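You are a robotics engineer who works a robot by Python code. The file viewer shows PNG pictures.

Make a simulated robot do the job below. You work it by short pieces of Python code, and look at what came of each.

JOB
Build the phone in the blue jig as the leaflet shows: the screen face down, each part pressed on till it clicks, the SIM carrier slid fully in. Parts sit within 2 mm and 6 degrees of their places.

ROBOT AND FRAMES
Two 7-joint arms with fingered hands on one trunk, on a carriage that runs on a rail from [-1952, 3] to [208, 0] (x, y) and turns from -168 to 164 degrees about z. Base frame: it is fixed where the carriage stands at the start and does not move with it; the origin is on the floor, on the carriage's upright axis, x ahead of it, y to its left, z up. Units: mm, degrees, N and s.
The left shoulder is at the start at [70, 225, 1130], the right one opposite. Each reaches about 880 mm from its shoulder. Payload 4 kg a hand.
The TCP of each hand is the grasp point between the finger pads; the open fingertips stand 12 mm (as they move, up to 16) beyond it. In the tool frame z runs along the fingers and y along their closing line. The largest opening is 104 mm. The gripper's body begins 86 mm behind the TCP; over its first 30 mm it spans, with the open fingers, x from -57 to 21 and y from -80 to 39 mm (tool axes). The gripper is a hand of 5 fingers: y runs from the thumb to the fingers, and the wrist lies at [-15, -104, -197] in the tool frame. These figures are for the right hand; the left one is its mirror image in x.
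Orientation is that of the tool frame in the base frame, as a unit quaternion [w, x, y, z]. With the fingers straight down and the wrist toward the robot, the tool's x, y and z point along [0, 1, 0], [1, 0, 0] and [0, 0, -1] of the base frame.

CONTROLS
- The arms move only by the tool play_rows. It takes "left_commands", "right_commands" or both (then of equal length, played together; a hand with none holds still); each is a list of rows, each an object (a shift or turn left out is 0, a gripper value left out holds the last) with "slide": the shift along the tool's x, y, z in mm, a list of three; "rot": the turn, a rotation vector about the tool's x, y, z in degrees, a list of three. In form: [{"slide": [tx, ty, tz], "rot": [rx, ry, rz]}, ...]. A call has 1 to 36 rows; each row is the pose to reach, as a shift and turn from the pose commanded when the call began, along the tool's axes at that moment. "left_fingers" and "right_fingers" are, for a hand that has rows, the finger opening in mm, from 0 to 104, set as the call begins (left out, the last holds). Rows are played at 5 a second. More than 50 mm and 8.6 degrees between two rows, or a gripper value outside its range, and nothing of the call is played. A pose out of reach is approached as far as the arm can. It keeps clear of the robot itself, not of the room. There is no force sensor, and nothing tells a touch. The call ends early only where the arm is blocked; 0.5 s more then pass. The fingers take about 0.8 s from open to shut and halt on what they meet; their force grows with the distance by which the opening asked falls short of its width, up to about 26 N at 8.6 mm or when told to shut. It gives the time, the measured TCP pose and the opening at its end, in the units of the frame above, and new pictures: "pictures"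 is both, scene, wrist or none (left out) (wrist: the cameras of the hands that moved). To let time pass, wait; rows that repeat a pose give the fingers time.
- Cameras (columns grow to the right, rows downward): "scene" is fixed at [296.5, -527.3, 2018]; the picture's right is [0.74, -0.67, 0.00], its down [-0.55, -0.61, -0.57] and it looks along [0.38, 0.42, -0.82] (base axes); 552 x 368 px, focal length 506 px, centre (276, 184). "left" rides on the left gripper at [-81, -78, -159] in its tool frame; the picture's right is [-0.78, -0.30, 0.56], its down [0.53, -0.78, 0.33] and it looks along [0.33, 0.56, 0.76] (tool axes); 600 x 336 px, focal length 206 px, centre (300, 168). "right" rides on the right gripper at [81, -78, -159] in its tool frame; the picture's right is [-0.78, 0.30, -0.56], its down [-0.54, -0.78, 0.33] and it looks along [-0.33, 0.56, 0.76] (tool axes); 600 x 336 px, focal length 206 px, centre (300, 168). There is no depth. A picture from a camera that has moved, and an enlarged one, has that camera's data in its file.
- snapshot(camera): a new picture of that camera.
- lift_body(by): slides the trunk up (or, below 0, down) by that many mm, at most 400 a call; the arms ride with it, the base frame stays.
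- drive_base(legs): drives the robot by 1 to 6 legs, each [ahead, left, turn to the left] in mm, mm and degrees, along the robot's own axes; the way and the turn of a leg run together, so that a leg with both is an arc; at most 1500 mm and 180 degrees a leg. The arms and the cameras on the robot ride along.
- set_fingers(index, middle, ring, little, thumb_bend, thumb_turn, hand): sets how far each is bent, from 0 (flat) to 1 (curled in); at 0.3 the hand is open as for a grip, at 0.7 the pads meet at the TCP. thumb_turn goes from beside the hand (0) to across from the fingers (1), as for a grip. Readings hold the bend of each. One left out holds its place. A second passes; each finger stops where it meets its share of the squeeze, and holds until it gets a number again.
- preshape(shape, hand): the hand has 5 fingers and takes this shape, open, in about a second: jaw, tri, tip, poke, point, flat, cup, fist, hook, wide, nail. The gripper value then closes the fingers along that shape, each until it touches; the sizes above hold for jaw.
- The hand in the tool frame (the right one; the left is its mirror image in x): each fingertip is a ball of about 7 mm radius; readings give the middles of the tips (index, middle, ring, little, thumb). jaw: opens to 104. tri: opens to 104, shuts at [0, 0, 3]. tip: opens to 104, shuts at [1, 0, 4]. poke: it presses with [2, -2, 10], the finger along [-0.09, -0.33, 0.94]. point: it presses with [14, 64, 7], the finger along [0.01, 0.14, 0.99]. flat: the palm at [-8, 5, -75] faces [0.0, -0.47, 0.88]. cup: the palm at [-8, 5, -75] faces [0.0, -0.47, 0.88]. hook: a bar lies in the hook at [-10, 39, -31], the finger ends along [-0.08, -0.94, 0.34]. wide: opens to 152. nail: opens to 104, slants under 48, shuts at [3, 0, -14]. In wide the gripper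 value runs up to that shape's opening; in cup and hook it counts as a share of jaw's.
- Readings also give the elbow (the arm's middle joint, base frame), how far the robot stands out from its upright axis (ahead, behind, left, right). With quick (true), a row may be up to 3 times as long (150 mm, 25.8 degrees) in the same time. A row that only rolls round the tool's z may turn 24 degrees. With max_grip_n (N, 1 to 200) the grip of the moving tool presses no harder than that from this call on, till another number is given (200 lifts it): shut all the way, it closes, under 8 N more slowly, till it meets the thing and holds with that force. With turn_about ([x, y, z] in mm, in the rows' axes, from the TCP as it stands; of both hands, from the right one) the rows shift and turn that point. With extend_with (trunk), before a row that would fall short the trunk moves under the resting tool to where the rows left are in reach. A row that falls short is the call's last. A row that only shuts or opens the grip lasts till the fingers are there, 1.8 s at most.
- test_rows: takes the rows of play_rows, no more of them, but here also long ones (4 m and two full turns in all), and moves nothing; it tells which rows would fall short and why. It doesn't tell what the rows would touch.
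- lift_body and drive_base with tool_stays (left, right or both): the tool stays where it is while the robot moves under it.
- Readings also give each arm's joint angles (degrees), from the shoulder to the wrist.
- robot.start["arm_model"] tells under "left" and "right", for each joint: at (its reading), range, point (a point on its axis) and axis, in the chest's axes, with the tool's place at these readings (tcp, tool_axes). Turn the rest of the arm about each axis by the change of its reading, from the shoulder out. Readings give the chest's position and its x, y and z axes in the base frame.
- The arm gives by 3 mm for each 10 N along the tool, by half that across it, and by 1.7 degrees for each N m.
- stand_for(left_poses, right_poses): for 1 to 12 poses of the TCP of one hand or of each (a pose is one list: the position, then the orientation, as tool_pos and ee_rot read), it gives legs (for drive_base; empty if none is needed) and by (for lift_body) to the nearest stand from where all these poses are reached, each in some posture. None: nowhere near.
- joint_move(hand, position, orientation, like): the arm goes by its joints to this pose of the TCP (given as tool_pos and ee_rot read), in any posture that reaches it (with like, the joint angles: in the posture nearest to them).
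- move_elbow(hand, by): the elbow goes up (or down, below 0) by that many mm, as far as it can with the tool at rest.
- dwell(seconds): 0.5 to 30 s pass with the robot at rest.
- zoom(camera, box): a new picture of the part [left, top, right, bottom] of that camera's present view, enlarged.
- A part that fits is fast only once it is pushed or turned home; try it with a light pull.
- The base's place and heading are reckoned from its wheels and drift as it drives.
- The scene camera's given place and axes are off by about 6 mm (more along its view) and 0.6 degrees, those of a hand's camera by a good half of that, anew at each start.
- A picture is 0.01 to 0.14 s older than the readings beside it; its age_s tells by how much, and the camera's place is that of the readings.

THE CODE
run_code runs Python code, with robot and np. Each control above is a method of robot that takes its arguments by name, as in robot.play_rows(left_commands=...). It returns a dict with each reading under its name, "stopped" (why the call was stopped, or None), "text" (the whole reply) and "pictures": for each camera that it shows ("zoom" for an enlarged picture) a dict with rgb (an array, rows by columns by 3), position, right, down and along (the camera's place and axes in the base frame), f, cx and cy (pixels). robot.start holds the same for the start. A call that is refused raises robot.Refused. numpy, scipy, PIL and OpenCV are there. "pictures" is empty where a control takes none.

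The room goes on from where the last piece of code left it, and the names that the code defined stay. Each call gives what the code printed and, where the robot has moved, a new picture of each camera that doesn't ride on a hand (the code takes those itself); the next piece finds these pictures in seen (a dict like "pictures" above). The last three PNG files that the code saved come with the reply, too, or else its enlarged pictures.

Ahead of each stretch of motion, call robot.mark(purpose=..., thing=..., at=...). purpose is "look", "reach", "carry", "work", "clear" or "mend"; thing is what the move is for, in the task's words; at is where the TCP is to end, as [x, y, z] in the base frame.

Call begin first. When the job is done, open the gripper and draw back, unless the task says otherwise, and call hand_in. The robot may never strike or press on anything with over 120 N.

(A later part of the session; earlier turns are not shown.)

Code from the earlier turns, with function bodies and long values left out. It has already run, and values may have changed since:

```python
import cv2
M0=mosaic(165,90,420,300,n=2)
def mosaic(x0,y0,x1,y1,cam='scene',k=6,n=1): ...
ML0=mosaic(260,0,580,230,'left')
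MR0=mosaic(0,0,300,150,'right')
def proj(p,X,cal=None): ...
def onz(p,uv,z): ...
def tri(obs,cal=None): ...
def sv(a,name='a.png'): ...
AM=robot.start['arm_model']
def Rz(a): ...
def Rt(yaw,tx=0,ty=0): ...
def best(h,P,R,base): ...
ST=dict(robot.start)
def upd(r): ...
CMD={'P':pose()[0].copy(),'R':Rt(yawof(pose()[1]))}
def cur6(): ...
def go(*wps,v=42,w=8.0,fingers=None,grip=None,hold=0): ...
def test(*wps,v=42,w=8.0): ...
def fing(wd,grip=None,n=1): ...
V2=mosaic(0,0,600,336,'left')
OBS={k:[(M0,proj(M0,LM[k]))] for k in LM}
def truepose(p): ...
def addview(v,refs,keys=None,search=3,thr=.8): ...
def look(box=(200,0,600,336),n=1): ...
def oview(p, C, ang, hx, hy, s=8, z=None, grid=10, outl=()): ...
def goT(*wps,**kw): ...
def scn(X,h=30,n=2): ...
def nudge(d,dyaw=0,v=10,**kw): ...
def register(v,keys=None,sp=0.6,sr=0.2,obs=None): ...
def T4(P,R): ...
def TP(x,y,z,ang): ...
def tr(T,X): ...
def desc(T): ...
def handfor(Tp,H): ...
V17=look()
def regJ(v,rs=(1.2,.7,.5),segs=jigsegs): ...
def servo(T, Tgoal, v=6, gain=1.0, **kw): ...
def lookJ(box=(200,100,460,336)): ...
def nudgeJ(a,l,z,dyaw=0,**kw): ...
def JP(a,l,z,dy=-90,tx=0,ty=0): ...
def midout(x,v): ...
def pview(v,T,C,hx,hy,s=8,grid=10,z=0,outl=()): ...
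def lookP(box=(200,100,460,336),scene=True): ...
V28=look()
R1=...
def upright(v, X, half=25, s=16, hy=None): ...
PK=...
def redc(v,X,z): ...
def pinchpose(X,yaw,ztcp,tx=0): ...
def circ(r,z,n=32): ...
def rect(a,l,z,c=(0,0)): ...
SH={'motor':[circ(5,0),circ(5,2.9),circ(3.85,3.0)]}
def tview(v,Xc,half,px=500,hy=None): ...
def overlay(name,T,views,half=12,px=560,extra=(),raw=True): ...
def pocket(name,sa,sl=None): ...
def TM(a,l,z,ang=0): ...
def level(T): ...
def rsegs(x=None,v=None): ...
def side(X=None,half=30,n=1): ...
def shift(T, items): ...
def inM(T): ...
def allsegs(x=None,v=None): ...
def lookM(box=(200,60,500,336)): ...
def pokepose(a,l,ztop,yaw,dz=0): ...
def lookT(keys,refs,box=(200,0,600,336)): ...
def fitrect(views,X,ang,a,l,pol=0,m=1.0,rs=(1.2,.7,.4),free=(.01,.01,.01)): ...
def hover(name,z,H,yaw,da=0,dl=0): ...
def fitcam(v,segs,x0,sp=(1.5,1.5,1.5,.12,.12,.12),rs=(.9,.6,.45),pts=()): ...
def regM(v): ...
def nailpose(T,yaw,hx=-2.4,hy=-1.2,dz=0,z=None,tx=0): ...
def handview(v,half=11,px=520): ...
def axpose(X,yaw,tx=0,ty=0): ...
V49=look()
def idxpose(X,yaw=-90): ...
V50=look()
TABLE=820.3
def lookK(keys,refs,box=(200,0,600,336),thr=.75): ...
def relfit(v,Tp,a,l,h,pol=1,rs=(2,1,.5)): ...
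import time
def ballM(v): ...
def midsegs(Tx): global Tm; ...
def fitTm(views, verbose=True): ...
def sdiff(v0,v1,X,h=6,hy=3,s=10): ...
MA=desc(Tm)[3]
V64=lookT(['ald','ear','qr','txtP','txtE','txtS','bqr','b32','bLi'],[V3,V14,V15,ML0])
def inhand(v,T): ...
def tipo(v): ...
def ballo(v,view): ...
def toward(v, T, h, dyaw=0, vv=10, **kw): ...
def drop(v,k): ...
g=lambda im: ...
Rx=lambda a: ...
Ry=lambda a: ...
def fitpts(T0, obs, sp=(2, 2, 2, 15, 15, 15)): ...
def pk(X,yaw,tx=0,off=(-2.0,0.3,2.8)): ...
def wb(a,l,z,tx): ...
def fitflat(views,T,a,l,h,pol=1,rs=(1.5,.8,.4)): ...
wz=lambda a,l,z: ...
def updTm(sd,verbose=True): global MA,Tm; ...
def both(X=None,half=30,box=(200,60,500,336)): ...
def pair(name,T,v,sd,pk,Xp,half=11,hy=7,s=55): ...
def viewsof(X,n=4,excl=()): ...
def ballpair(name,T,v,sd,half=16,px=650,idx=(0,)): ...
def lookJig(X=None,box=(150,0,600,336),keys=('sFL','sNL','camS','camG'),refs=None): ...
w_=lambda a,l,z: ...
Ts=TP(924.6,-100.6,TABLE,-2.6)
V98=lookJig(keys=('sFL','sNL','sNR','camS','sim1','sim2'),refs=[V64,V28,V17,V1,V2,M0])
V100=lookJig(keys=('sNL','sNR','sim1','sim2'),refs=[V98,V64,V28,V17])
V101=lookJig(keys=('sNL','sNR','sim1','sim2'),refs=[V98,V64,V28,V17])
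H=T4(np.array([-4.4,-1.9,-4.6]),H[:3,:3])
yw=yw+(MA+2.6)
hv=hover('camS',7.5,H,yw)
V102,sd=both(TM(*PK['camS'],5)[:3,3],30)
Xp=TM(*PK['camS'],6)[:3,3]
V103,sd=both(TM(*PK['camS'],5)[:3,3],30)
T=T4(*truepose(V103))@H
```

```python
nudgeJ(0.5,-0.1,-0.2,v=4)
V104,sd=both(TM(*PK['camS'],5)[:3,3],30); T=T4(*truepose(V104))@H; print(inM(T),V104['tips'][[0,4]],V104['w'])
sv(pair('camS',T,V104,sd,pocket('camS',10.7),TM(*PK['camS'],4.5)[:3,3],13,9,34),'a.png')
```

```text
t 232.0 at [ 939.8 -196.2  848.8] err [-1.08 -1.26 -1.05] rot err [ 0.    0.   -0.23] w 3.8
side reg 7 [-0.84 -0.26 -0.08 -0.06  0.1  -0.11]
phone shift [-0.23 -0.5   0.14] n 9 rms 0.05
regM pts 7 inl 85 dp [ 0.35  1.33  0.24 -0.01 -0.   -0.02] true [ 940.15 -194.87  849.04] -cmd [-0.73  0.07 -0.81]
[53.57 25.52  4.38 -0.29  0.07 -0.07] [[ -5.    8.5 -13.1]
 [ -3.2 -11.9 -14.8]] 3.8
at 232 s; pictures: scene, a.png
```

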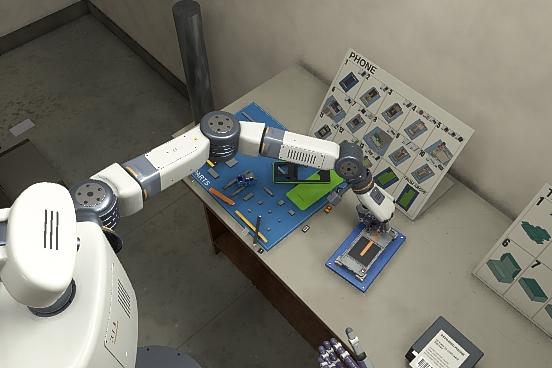

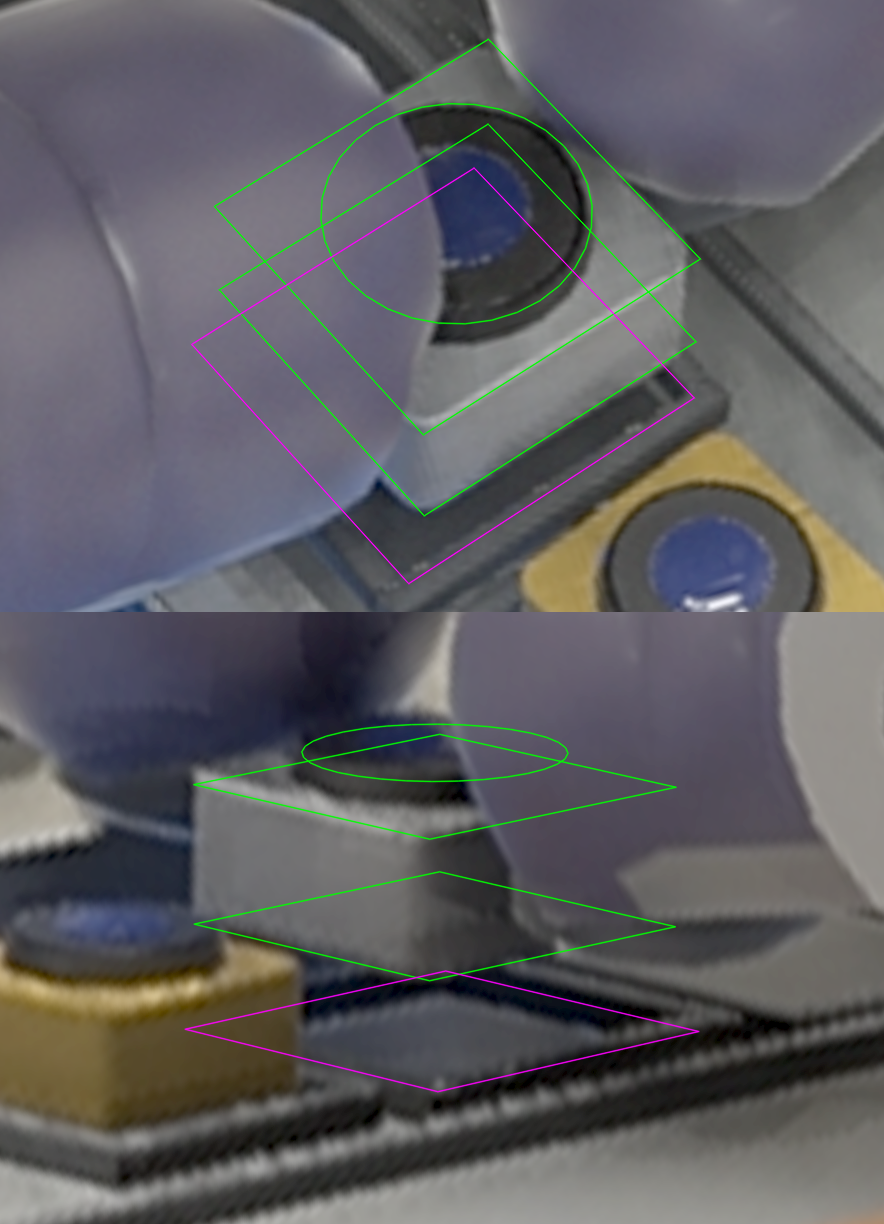

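```python
robot.mark(purpose='clear',thing='silver camera',at=list(CMD['P']+[0,0,30]))
fing(13)
V105,sd=both(TM(*PK['camS'],5)[:3,3],30); T=TM(*PK['camS'],1.1); SDs=sd
sv(pair('camS',T,V105,sd,pocket('camS',10.7),TM(*PK['camS'],3.5)[:3,3],14,9,34),'a.png')
```

```text
w 12.9 [[-3.4, 14.1, -13.9], [8.0, -3.9, -47.6], [25.2, -7.7, -56.6], [35.8, -7.9, -63.5], [-3.9, -14.2, -14.8]] [-1.08 -1.16 -0.95]
side reg 7 [-0.78 -0.26 -0.06 -0.07  0.1  -0.1 ]
phone shift [-0.25 -0.51  0.15] n 9 rms 0.04
regM pts 7 inl 85 dp [ 0.38  1.07 -0.19 -0.04  0.08 -0.01] true [ 940.18 -195.03  848.71] -cmd [-0.69 -0.09 -1.14]
at 233 s; pictures: scene, a.png
```

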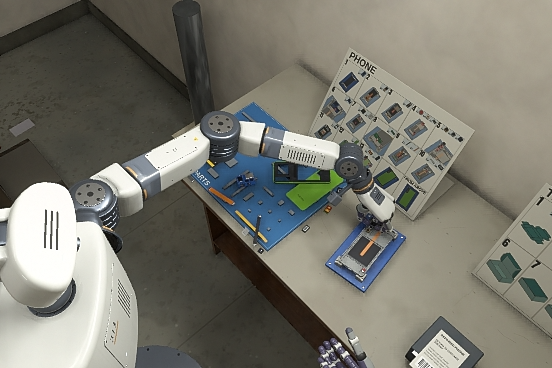

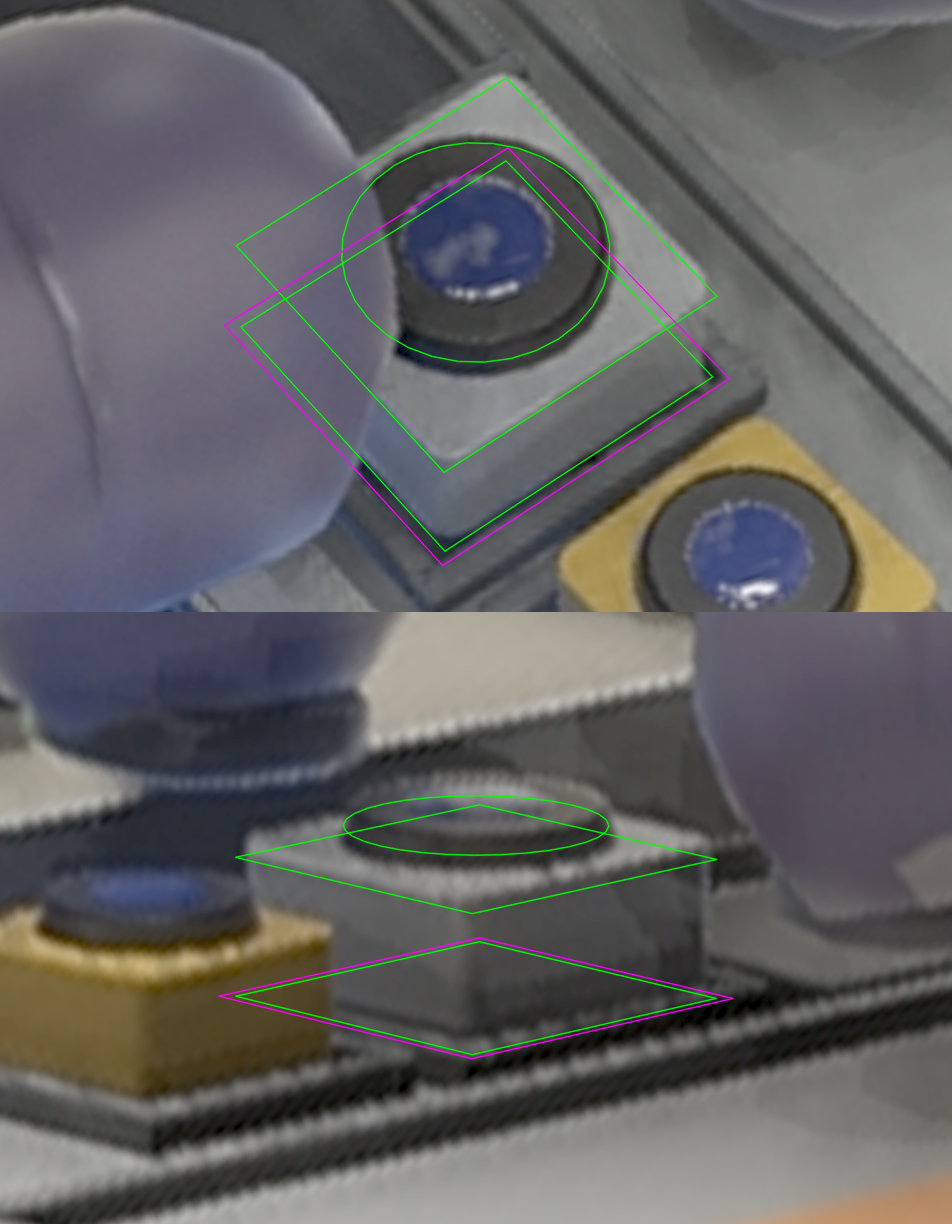

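```python
yw=cur6()[3]
pp=pk(TM(PK['camS'][0]+0.3,PK['camS'][1]+2,6.5+7+3.5)[:3,3],yw,0,(-2.1,0.2,2.9))
robot.mark(purpose='work',thing='silver camera',at=[pp[0],pp[1],pp[2]-5])
go([pp[0],pp[1],884,yw],v=38)
upd(robot.preshape(shape='poke',hand='left'))
OFF=np.array([1.0,1.0,0.5]); goT(pp,v=25)
V106,sd=both(TM(*PK['camS'],5)[:3,3],30); print(ballM(V106),V106['tips'][0])
sv(ballpair('camS',T,V106,sd,16),'a.png')
```

```text
t 234.2 at [ 937.7 -191.   883.6] err [-0.17  0.09 -0.4 ] rot err [ 0.    0.   -0.23] w 12.9
t 236.6 at [ 937.5 -190.6  867. ] err [ 0.63  1.49 -1.65] rot err [ 0.    0.   -0.23] w 0.4
side reg 7 [-0.51 -0.24 -0.21 -0.07  0.12 -0.11]
phone shift [-0.26 -0.5   0.15] n 9 rms 0.05
regM pts 8 inl 91 dp [ 1.08  0.06 -0.01 -0.02  0.08  0.01] true [ 938.58 -190.54  866.99] -cmd [ 1.71  1.55 -1.66]
[54.7  27.5  14.74] [-2.6  0.8  3. ]
at 237 s; pictures: scene, a.png
```

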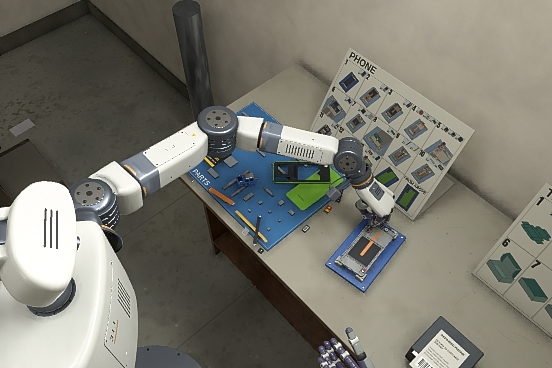

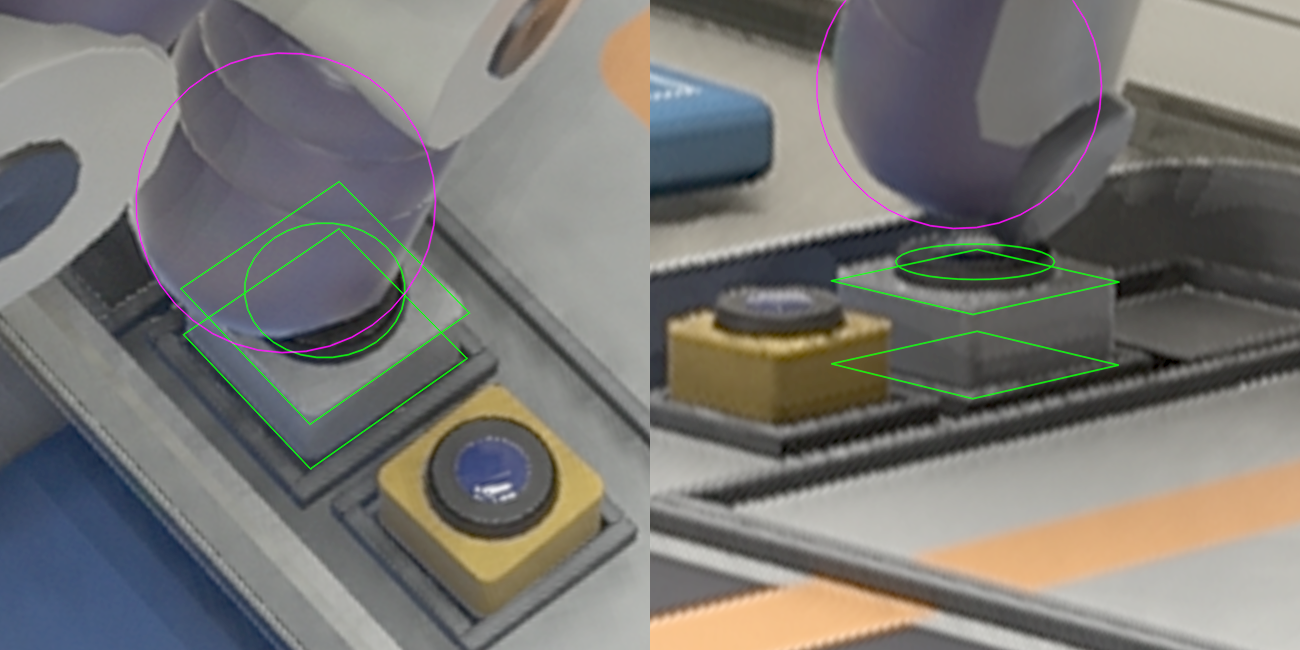

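```python
c=cur6(); RJ=Rz(MA); w_=lambda a,l,z:list(c+np.r_[RJ@np.array([a,l,z],float),0,0,0])
go(w_(-0.3,1.4,0),w_(-0.3,1.4,-7.6),v=9,hold=1)
V107,s1=both(TM(*PK['camS'],5)[:3,3],30); print(ballM(V107),V107['tips'][0])
robot.mark(purpose='work',thing='gold camera',at=w_(-12.8,1.4,-3)[:3])
go(w_(-0.3,1.4,2.5),w_(-12.3,1.2,3),w_(-12.3,1.2,0.5),v=18)
V108,sd=both(TM(*PK['camS'],5)[:3,3],30); print(ballM(V108),V108['tips'][0])
T=TM(*PK['camS'],0)
sv(np.vstack([ballpair('camS',T,V107,s1,16,600),ballpair('camG',TM(*PK['camG'],1.1),V108,sd,18,600)]),'a.png')
print(sdiff(SDs,sd,TM(PK['camS'][0]+3,PK['camS'][1]-5,4.6)[:3,3],3,1.5))
```

```text
t 237.7 at [ 936.3 -190.4  864.9] err [-0.07  0.35  3.85] rot err [-0.23 -0.03 -0.12] w 0.4
side reg 7 [-1.52 -0.1   0.32 -0.08  0.05 -0.11]
phone shift [-0.24 -0.47  0.15] n 9 rms 0.05
regM pts 8 inl 91 dp [ 0.5   0.45 -0.22  0.02 -0.06 -0.06] true [ 936.8  -189.95  864.68] -cmd [0.43 0.8  3.63]
[53.42 30.45 13.42] [-2.  -1.3  2. ]
t 238.7 at [ 924.8 -191.4  868. ] err [ 0.27  1.29 -1.15] rot err [ 0.1   0.13 -0.12] w 0.4
side reg 7 [-0.94 -0.14  0.21 -0.07  0.09 -0.1 ]
phone shift [-0.23 -0.51  0.15] n 9 rms 0.06
regM pts 8 inl 88 dp [-0.67  0.58  0.43  0.07 -0.13 -0.11] true [ 924.13 -190.82  868.43] -cmd [-0.4   1.87 -0.72]
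[40.84 29.28 15.85] [-2.1  0.9  3.3]
[-0.16  1.21  0.82]
at 239 s; pictures: scene, a.png
```

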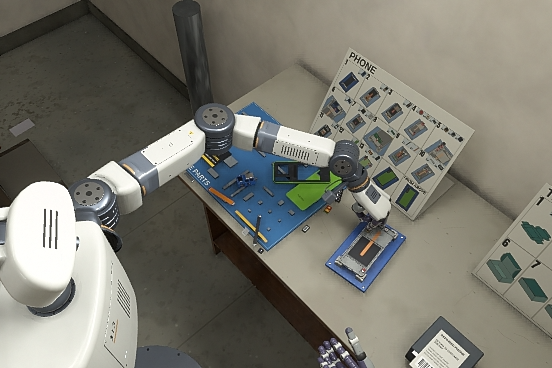

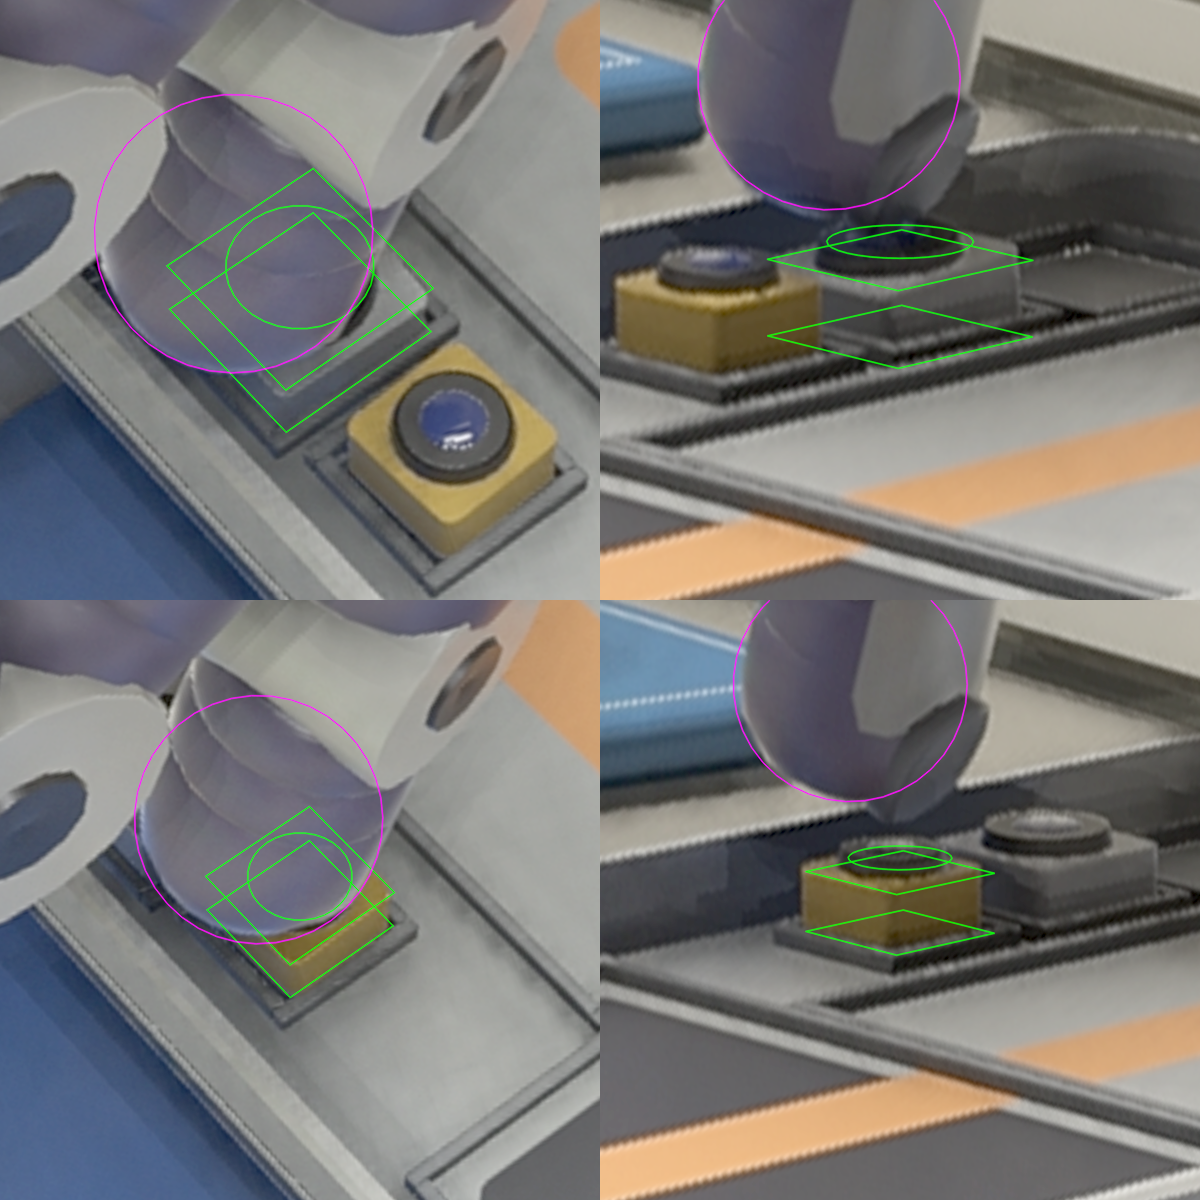

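```python
c=cur6(); w_=lambda a,l,z:list(c+np.r_[RJ@np.array([a,l,z],float),0,0,0])
go(w_(1.0,-1.0,-1.5),w_(1.0,-1.0,-9.2),v=9,hold=1)
V109,s1=both(TM(*PK['camG'],5)[:3,3],30); print(ballM(V109),V109['tips'][0])
sv(ballpair('camG',TM(*PK['camG'],0),V109,s1,14,600),'a.png')
```

```text
t 239.5 at [ 925.7 -192.3  864. ] err [0.04 1.23 4.05] rot err [-0.34 -0.04 -0.  ] w 0.4
side reg 7 [-1.76 -0.    0.72 -0.09  0.04 -0.1 ]
phone shift [-0.25 -0.52  0.15] n 9 rms 0.07
regM pts 8 inl 83 dp [ 2.01  1.18  0.85  0.08 -0.09 -0.12] true [ 924.22 -192.59  864.28] -cmd [-1.44  0.94  4.33]
[41.04 28.24 12.71] [-1.7  0.2  2.3]
at 240 s; pictures: scene, a.png
```

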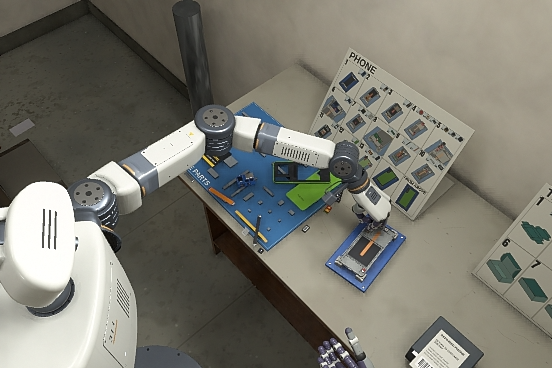

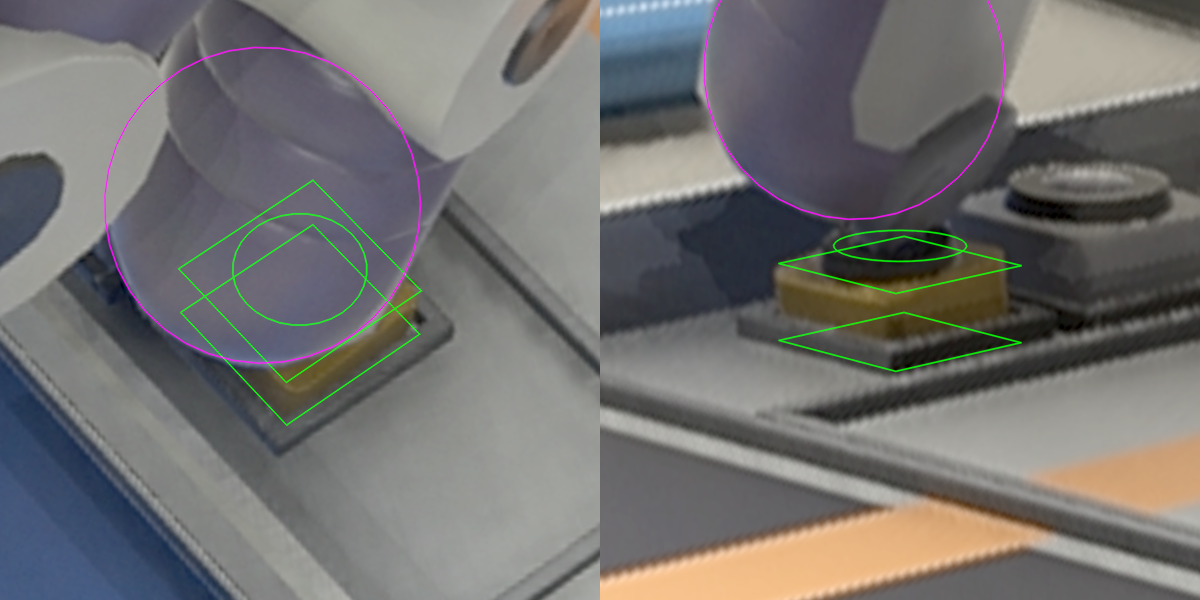

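```python
xb=fitrect([V50,V2,ML0,M0],[681.5,-36.8,824.8],12,13,13,0,free=(.3,.3,3),rs=(1.2,.7,.4))
SH['camB']=[rect(13,13,0),rect(13,13,4.6),circ(5.2,5.7)]
Tb=TP(xb[0],xb[1],TABLE,xb[2])
Xf=np.array([686,-12,838.])
ks=viewsof(Xf,8); print(ks)
Mn=scn([690,-15,830],40)
vs=[V2,ML0,M0,Mn]
a=g(overlay('camB',Tb,[V50]+vs,14,320,raw=False))
b=g(np.hstack([upright(v,[690,-12,835],35,400/70)['rgb'] for v in vs]))
sv(np.vstack([a,b]),'a.png')
```

```text
fit [681.73 -36.47  11.86  12.94  13.02 824.58] n 159 inl 0.63 mad 0.07
['V2', 'ML0']
at 240 s; pictures: a.png
```

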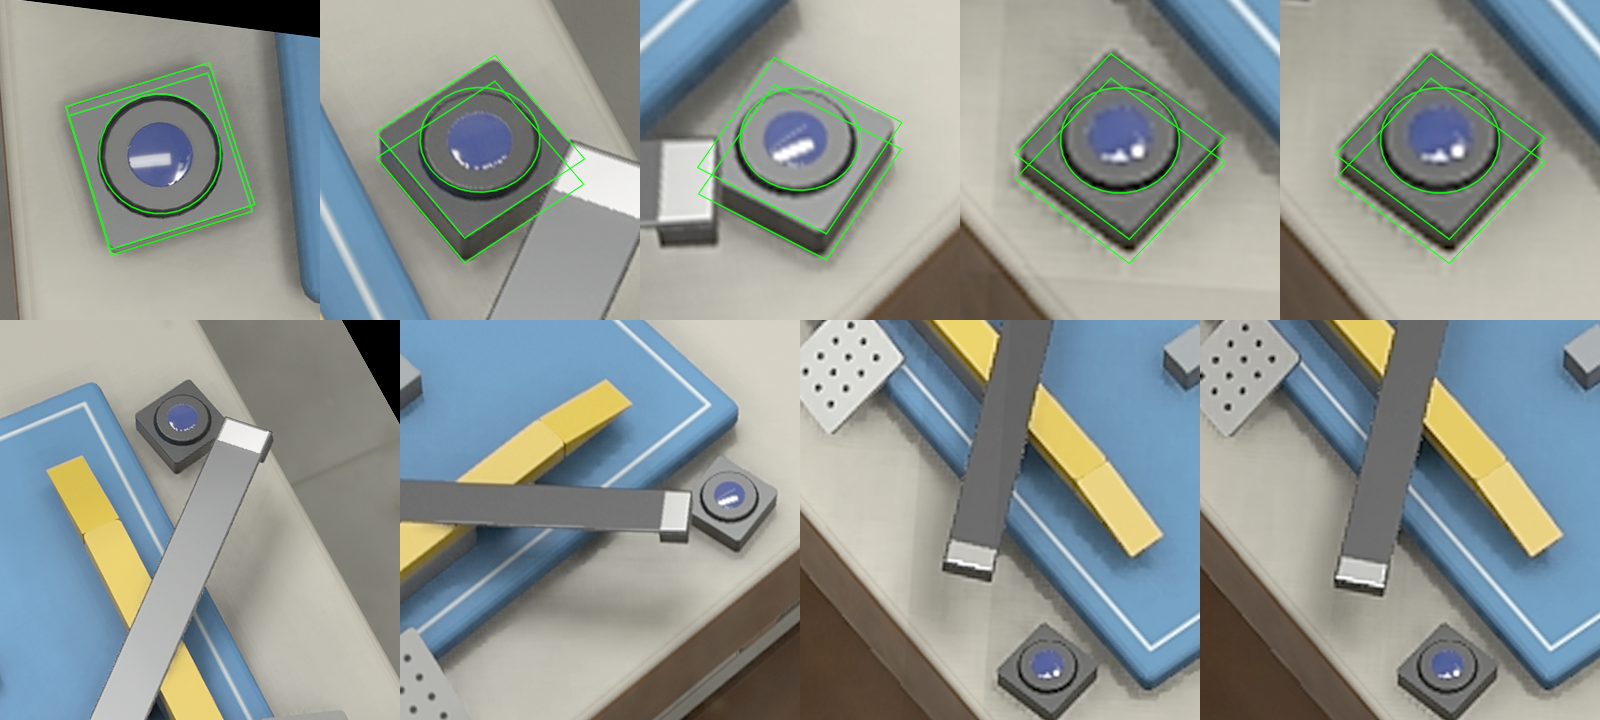

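```python
Mn=mosaic(170,100,360,262,'scene')
sv(g(np.hstack([oview(v,[720,15,835],0,65,65,6) for v in (M0,Mn)])),'a.png')
ims=[oview(v,[850,170,835],0,200,290,2.6,grid=50) for v in (M0,Mn)]
sv(g(ims[1]),'b.png')
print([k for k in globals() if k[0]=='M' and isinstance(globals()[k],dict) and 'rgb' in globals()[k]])
```

```text
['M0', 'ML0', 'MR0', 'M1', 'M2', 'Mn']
at 240 s; pictures: a.png, b.png
```

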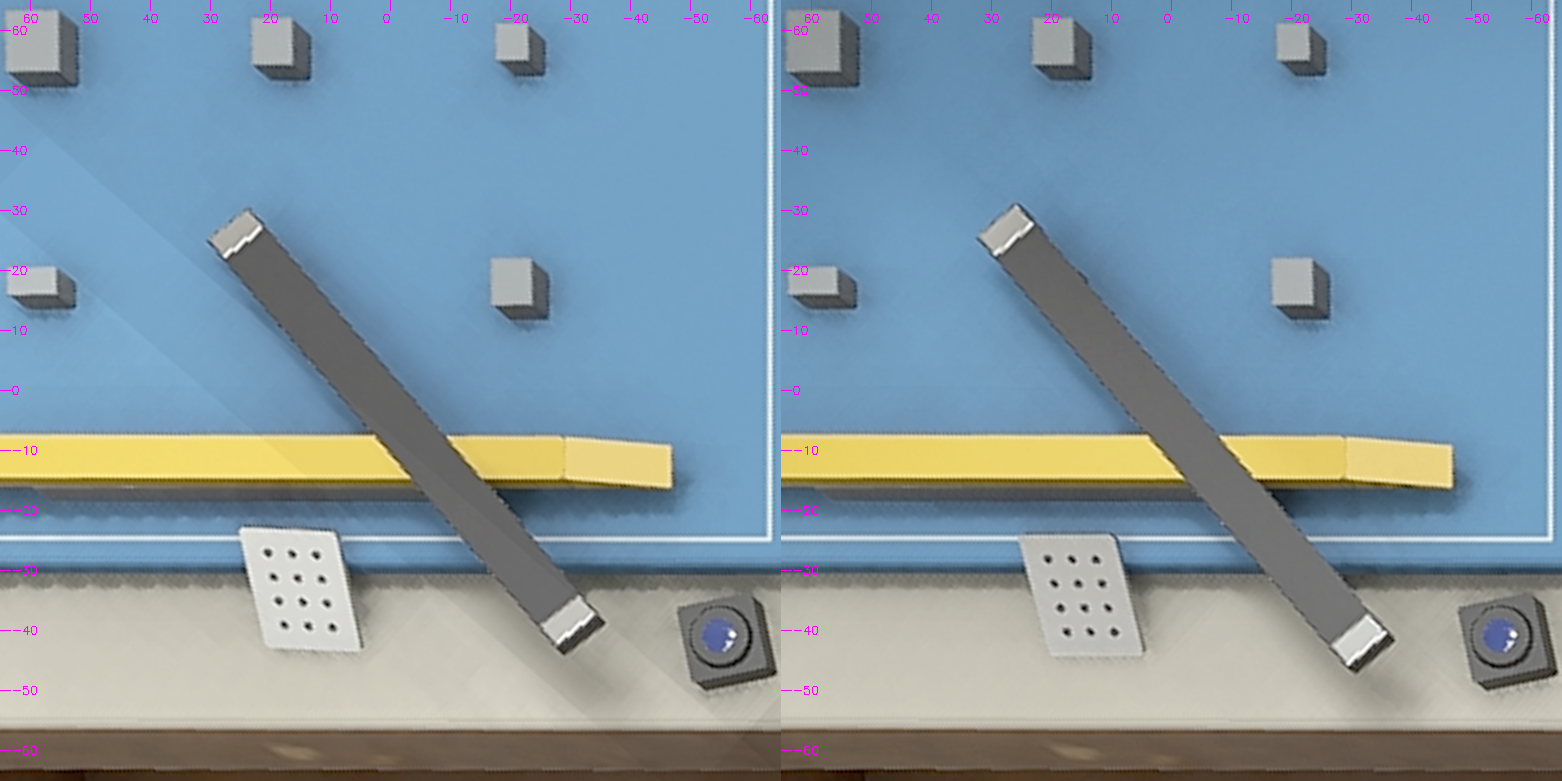

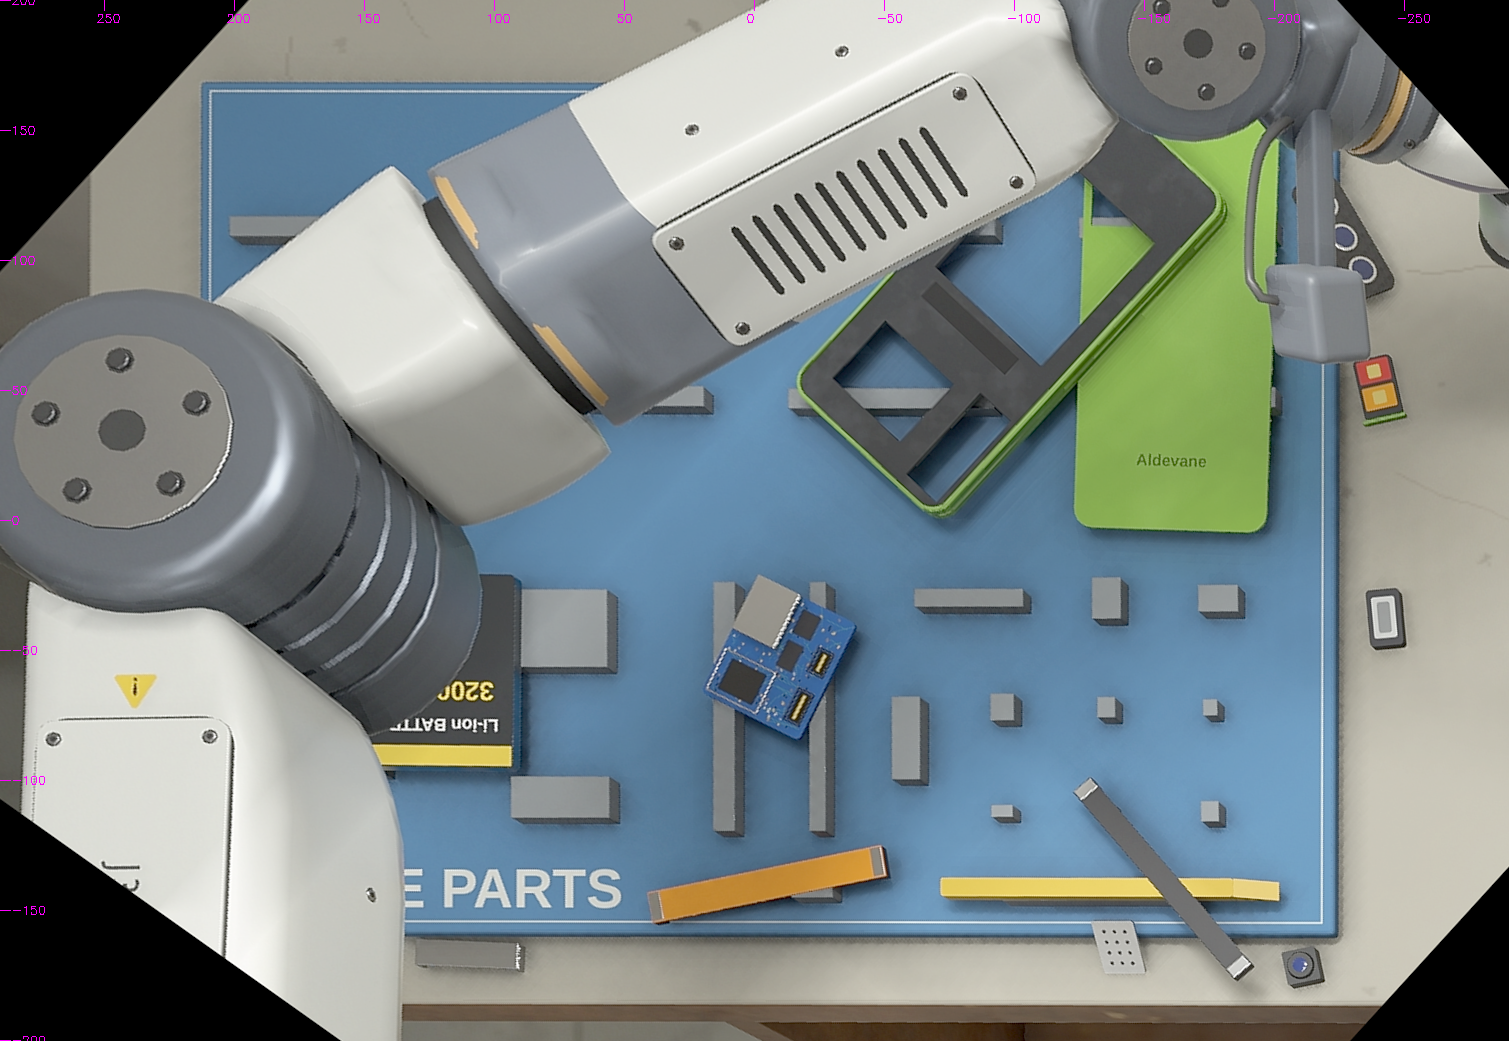

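```python
qs=[upright(v,[690,-12,835],35,400/70) for v in (V2,ML0,M0)]
Xa,e=tri([(qs[0],(243,117)),(qs[1],(676-400,192)),(qs[2],(970-800,234))]); print(Xa,e)
print(proj(R1,np.array([680,-20,835.]))/6)
rr=robot.snapshot(camera='right'); sv(cv2.resize(rr['pictures']['right']['rgb'],None,fx=2,fy=2),'a.png')
ks=viewsof([745,40,832],6); print(ks)
sv(g(np.hstack([upright(v,[720,15,835],55,500/110)['rgb'] for v in (V2,ML0,MR0)])),'b.png')
```

```text
[678.31 -18.74 844.86] 0.2683859431196997
[254.42 177.75]
['V2', 'V22', 'V21', 'ML0', 'V42', 'V38']
at 240 s; pictures: a.png, b.png
```

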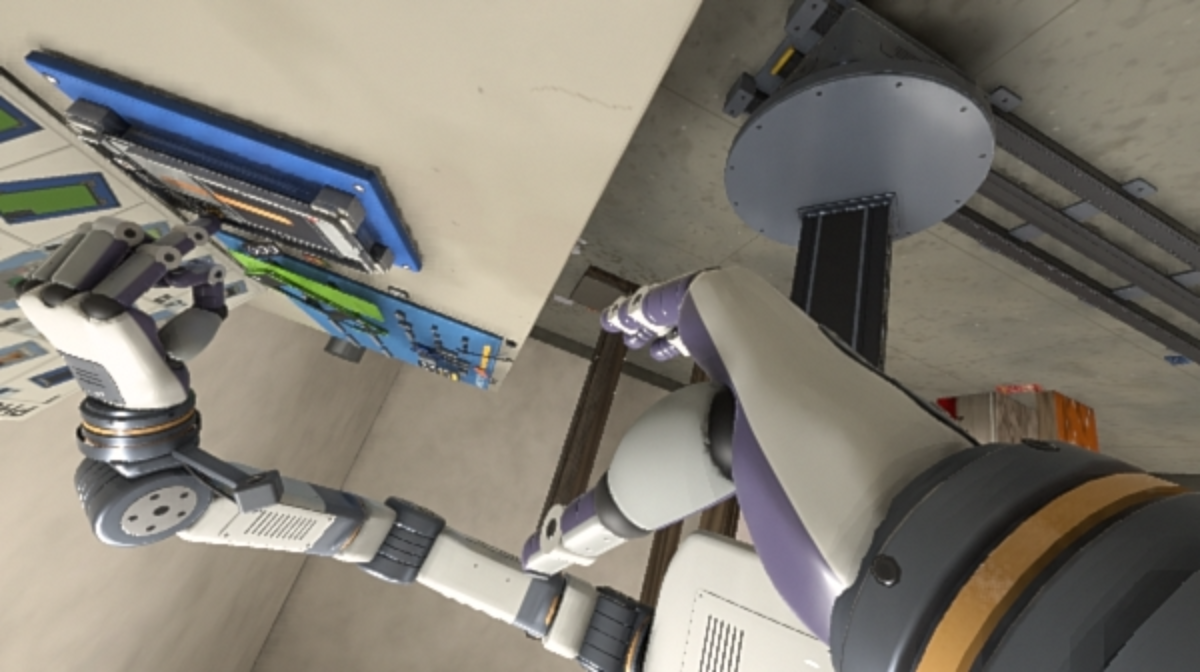

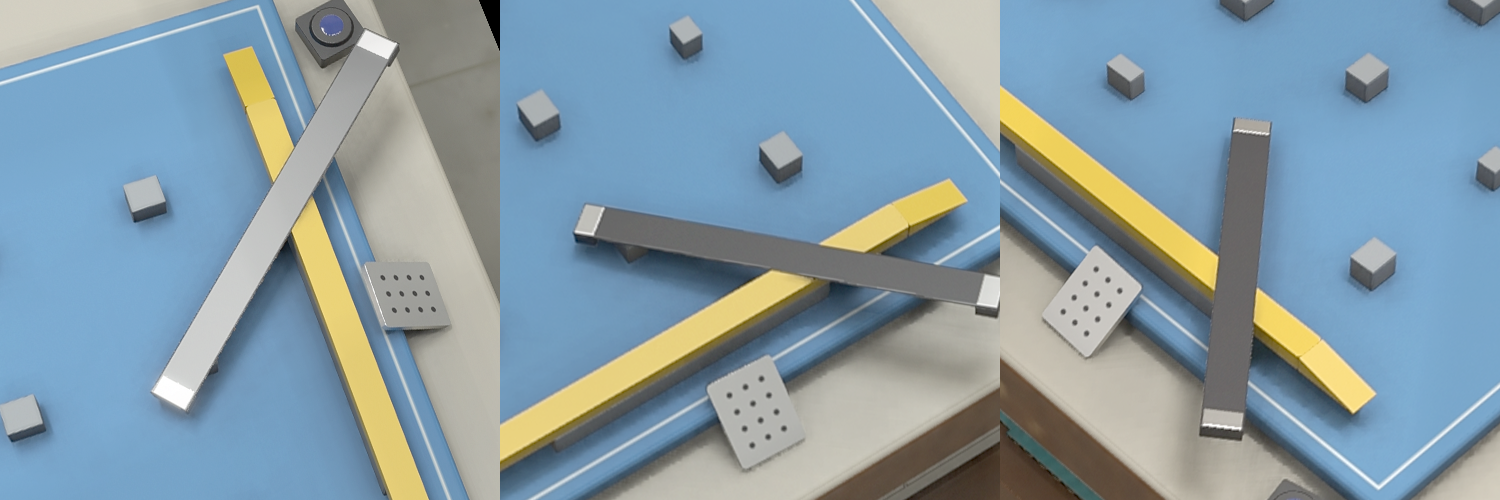

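```python
SK=side([700,-10,835],60,n=2)
qk=upright(SK,[705,-10,835],55,14,22); qm=upright(Mn,[700,-5,835],45,10)
sv(np.vstack([g(qk['rgb']),np.pad(g(qm['rgb']),((0,0),(0,1540-900),(0,0)))]),'a.png')
```

```text
side reg 7 [-1.77  0.04  0.68 -0.09  0.03 -0.11]
at 240 s; pictures: a.png
```

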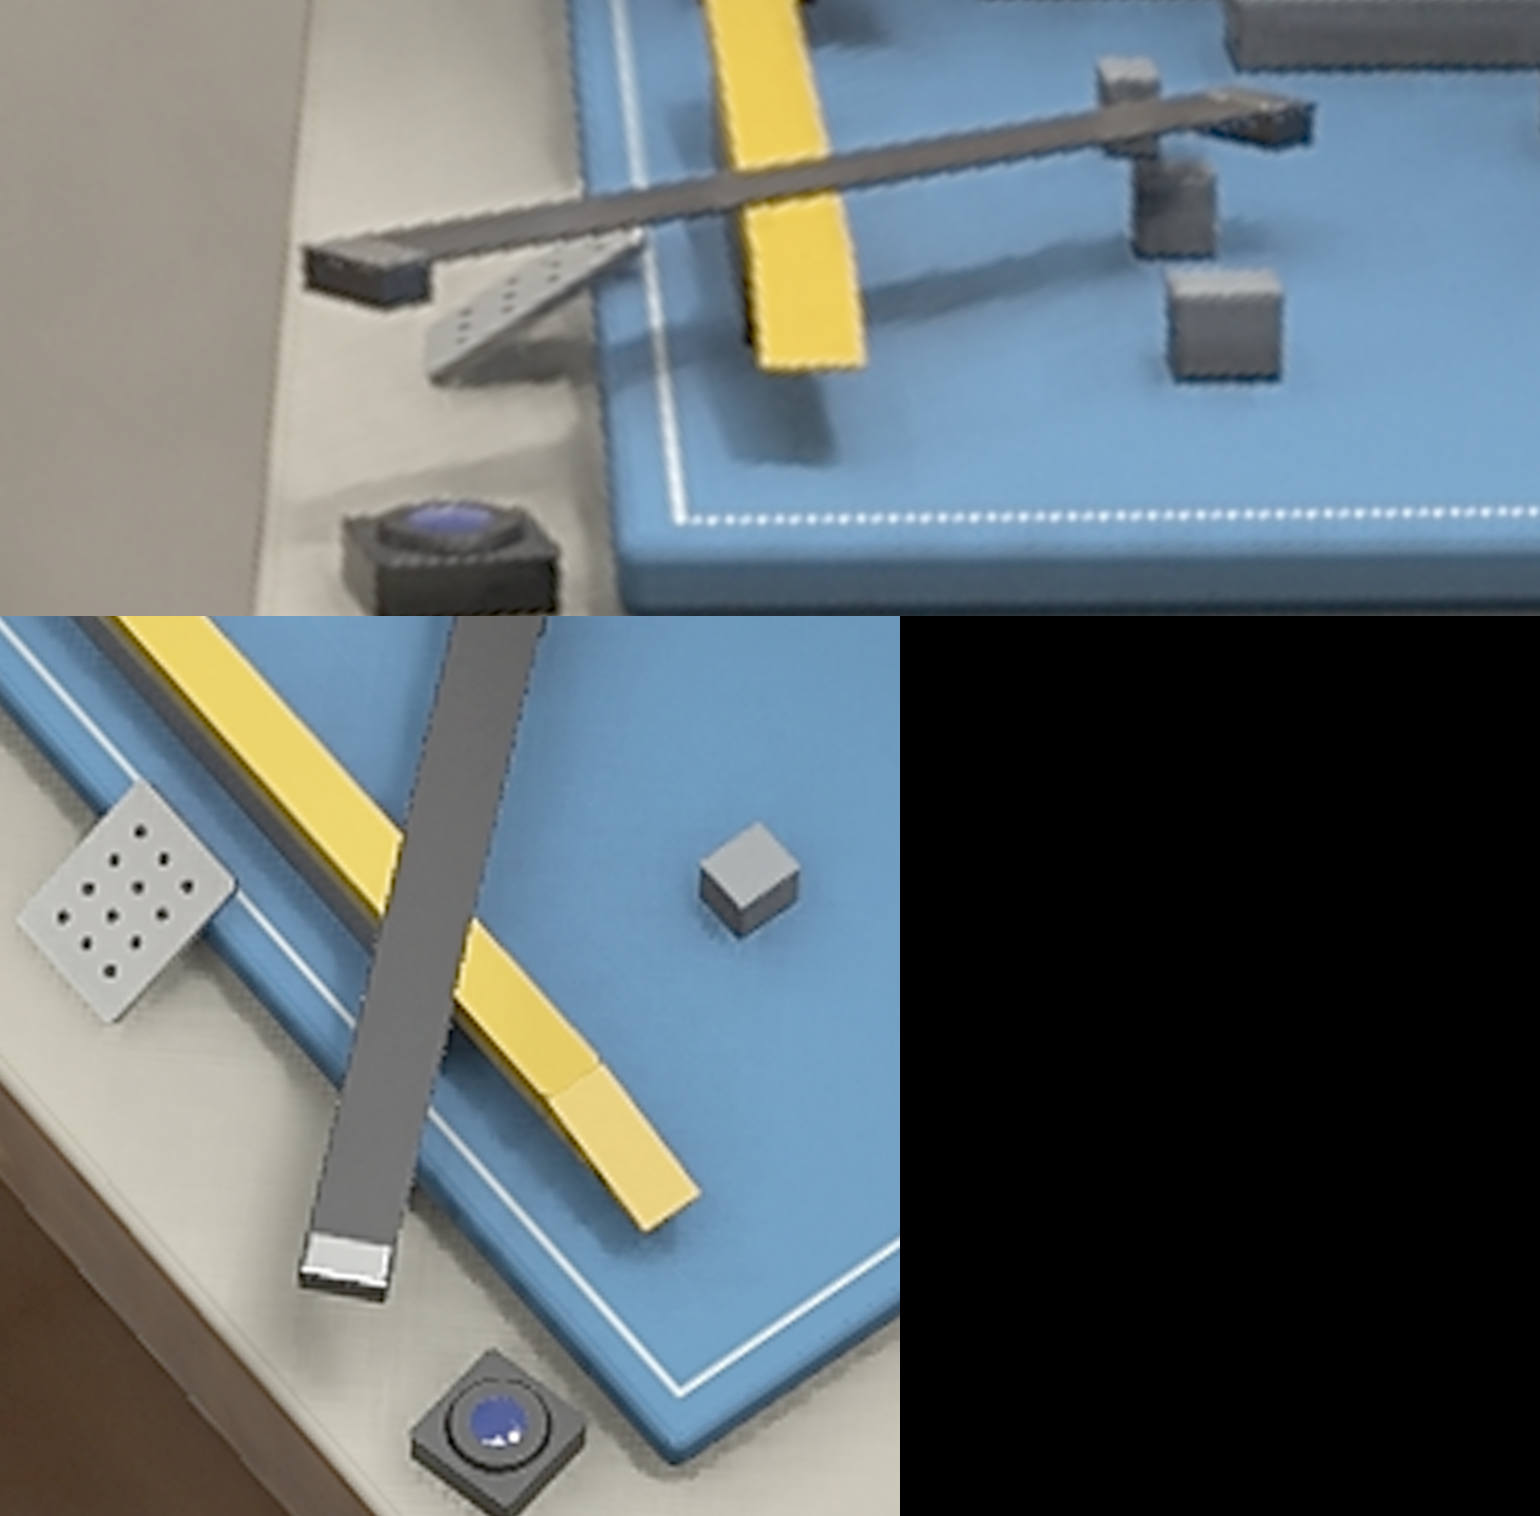

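```python
FA,e=tri([(qk,(305,247)),(qm,(302,652))]); print(FA,e)
FB,e=tri([(qk,(385,262)),(qm,(390,664))]); print(FB,e)
print(onz(qk,(1313,105),FB[2]), proj(qk,tr(Tb,[0,0,5.7])))
for P_,y_ in(([679,-24,830],-76),([677,-52,830],-76),([680,-66,814],-72),([680,-40,814],-72),([680,-36,830],-45),([680,-36,830],12),([680,-36,830],-110)):
    print(P_,y_,best('left',np.array(P_,float),Rt(y_),(198,-36.2,1130)))
print(ST['left_joint_angles'] if 'left_joint_angles' in ST else [k for k in ST], AM['left']['range'])
sv(g(qk['rgb']),'a.png')
```

```text
[672.18 -17.04 841.33] 0.12031297844608836
[677.95 -23.61 841.69] 0.26170993000425047
[748.23  28.43 841.69] [445.71 525.45]
[679, -24, 830] -76 (305, 12, array([ -6.,  58.,  -0., 132.,  63., -69.,  -4.]), array([559., 372., 948.]))
[677, -52, 830] -76 (310, 13, array([  4.,  58., -12., 131.,  60., -69.,   2.]), array([584., 353., 951.]))
[680, -66, 814] -72 (316, 14, array([  8.,  58., -19., 130.,  54., -67.,   9.]), array([590., 344., 948.]))
[680, -40, 814] -72 (309, 12, array([ -2.,  58.,  -8., 132.,  57., -67.,   4.]), array([568., 364., 947.]))
[680, -36, 830] -45 (268, 4, array([  3.,  60., -16., 140.,  36., -76.,  42.]), array([582., 360., 958.]))
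[680, -36, 830] 12 (281, 8, array([  86.,   55., -109.,  136.,   44., -102.,  132.]), array([ 714.,  234., 1108.]))
[680, -36, 830] -110 (367, 24, array([ 10.,  57., -11., 120.,  86., -78., -41.]), array([596., 337., 947.]))
['stopped', 'text', 't', 'left_tool_pos', 'left_ee_rot', 'left_grip_width', 'left_shape', 'left_bend', 'left_fingertips', 'left_joint angles', 'left_elbow', 'right_tool_pos', 'right_ee_rot', 'right_grip_width', 'right_shape', 'right_bend', 'right_fingertips', 'right_joint angles', 'right_elbow', 'trunk travel left (down, up)', 'robot x, y, heading', 'stands out', 'chest position', 'chest axes', 'pictures', 'arm_model', "left joints allow a turn about the tool's z of", "right joints allow a turn about the tool's z of"] [[-66.0, 170.0], [-23.0, 147.0], [-147.0, 147.0], [2.0, 144.0], [-164.0, 164.0], [-115.0, 115.0], [-172.0, 172.0]]
at 240 s; pictures: a.png
```

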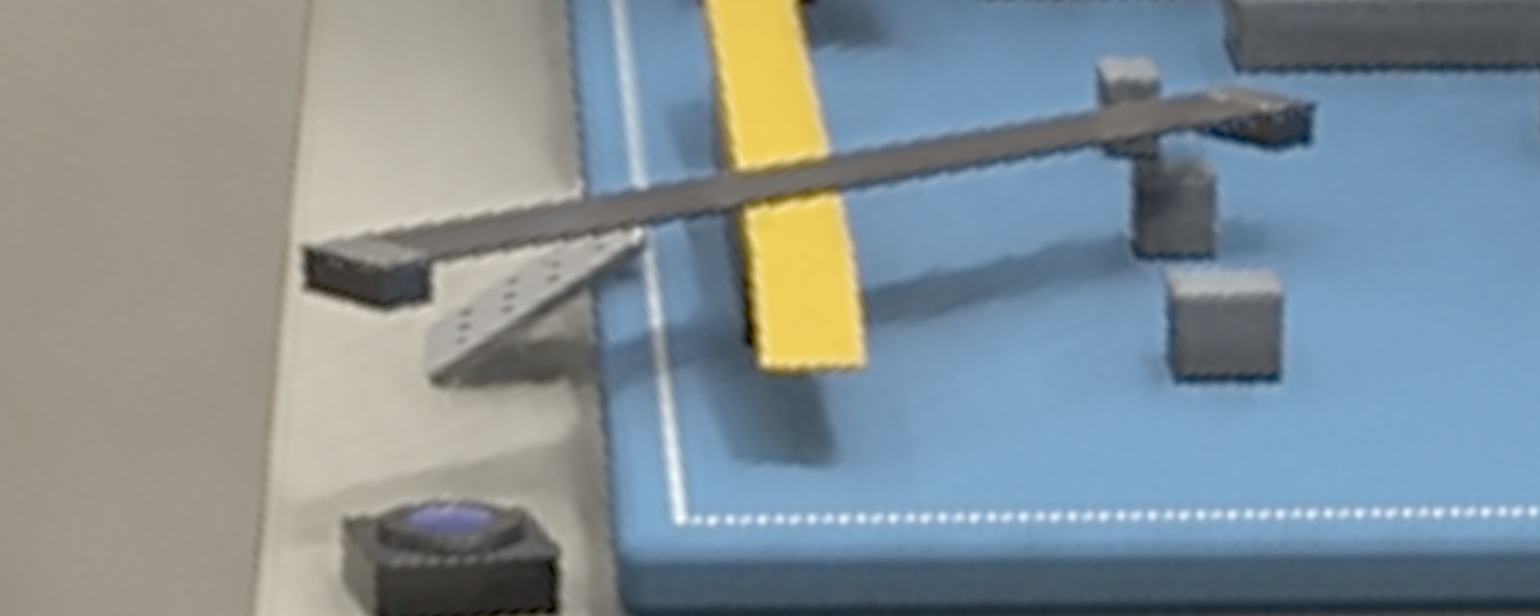

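```python
Tb=TP(681.73,-36.47,TABLE,11.9); yw=-88
OFFB=(-2.1,0.3,2.9)
pp=pk([681.7,-37.5,826+7+7],yw,-19,OFFB); print(pp)
c=cur6(); wps=[[c[0],c[1],876,c[3],0],[800,-150,880,-80,-8],[695,-65,866,yw,-19],[pp[0],pp[1]-4,852,yw,-19],pp]
test(*wps,v=48)
robot.mark(purpose='reach',thing='black camera',at=[pp[0],pp[1],pp[2]-7])
OFF=np.zeros(3); goT(*wps,v=48)
time.sleep(1); SKa=side([690,-40,835],60); updTm(SKa)
print('gold',sdiff(SDs,SKa,TM(PK['camG'][0],PK['camG'][1]-2,5)[:3,3],3,1.5))
V110=look((150,0,600,336)); addview(V110,[V2,ML0,M0,V50,V49],keys=['camB','matNR','sNL'],search=4,thr=.7)
if any(p is V110 for k in OBS for p,uv in OBS[k]): register(V110,sp=1.5,sr=.12)
P,R=truepose(V110); print('ball',P+R@V110['tips'][0])
sv(np.vstack([ballpair('camB',Tb,V110,SKa,30,700),g(overlay('camG',TM(*PK['camG'],0),[SDs,SKa],14,700,raw=False))[200:500]]),'a.png')
```

```text
[np.float64(683.7558710222913), np.float64(-36.19965578086706), np.float64(842.6443334229009), -88, -19]
every row is in reach
left fingertips at the last pose, as now bent (base frame): [[681.0, -37.0, 840.0], [692.0, -16.0, 886.0], [707.0, -10.0, 892.0], [719.0, -6.0, 898.0], [677.0, -20.0, 881.0]]
t 241.6 at [683.9 -35.2 843.8] err [0.14 1.   1.16] rot err [ 0.01 -0.34  0.15] w 0.4
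side reg 7 [-0.46 -0.52 -0.37 -0.06  0.13 -0.12]
phone shift [-0.25 -0.47  0.17] n 8 rms 0.03
gold [0.34 1.11 0.94]

ball [682.5  -37.34 840.81]
at 242 s; pictures: scene, a.png
```

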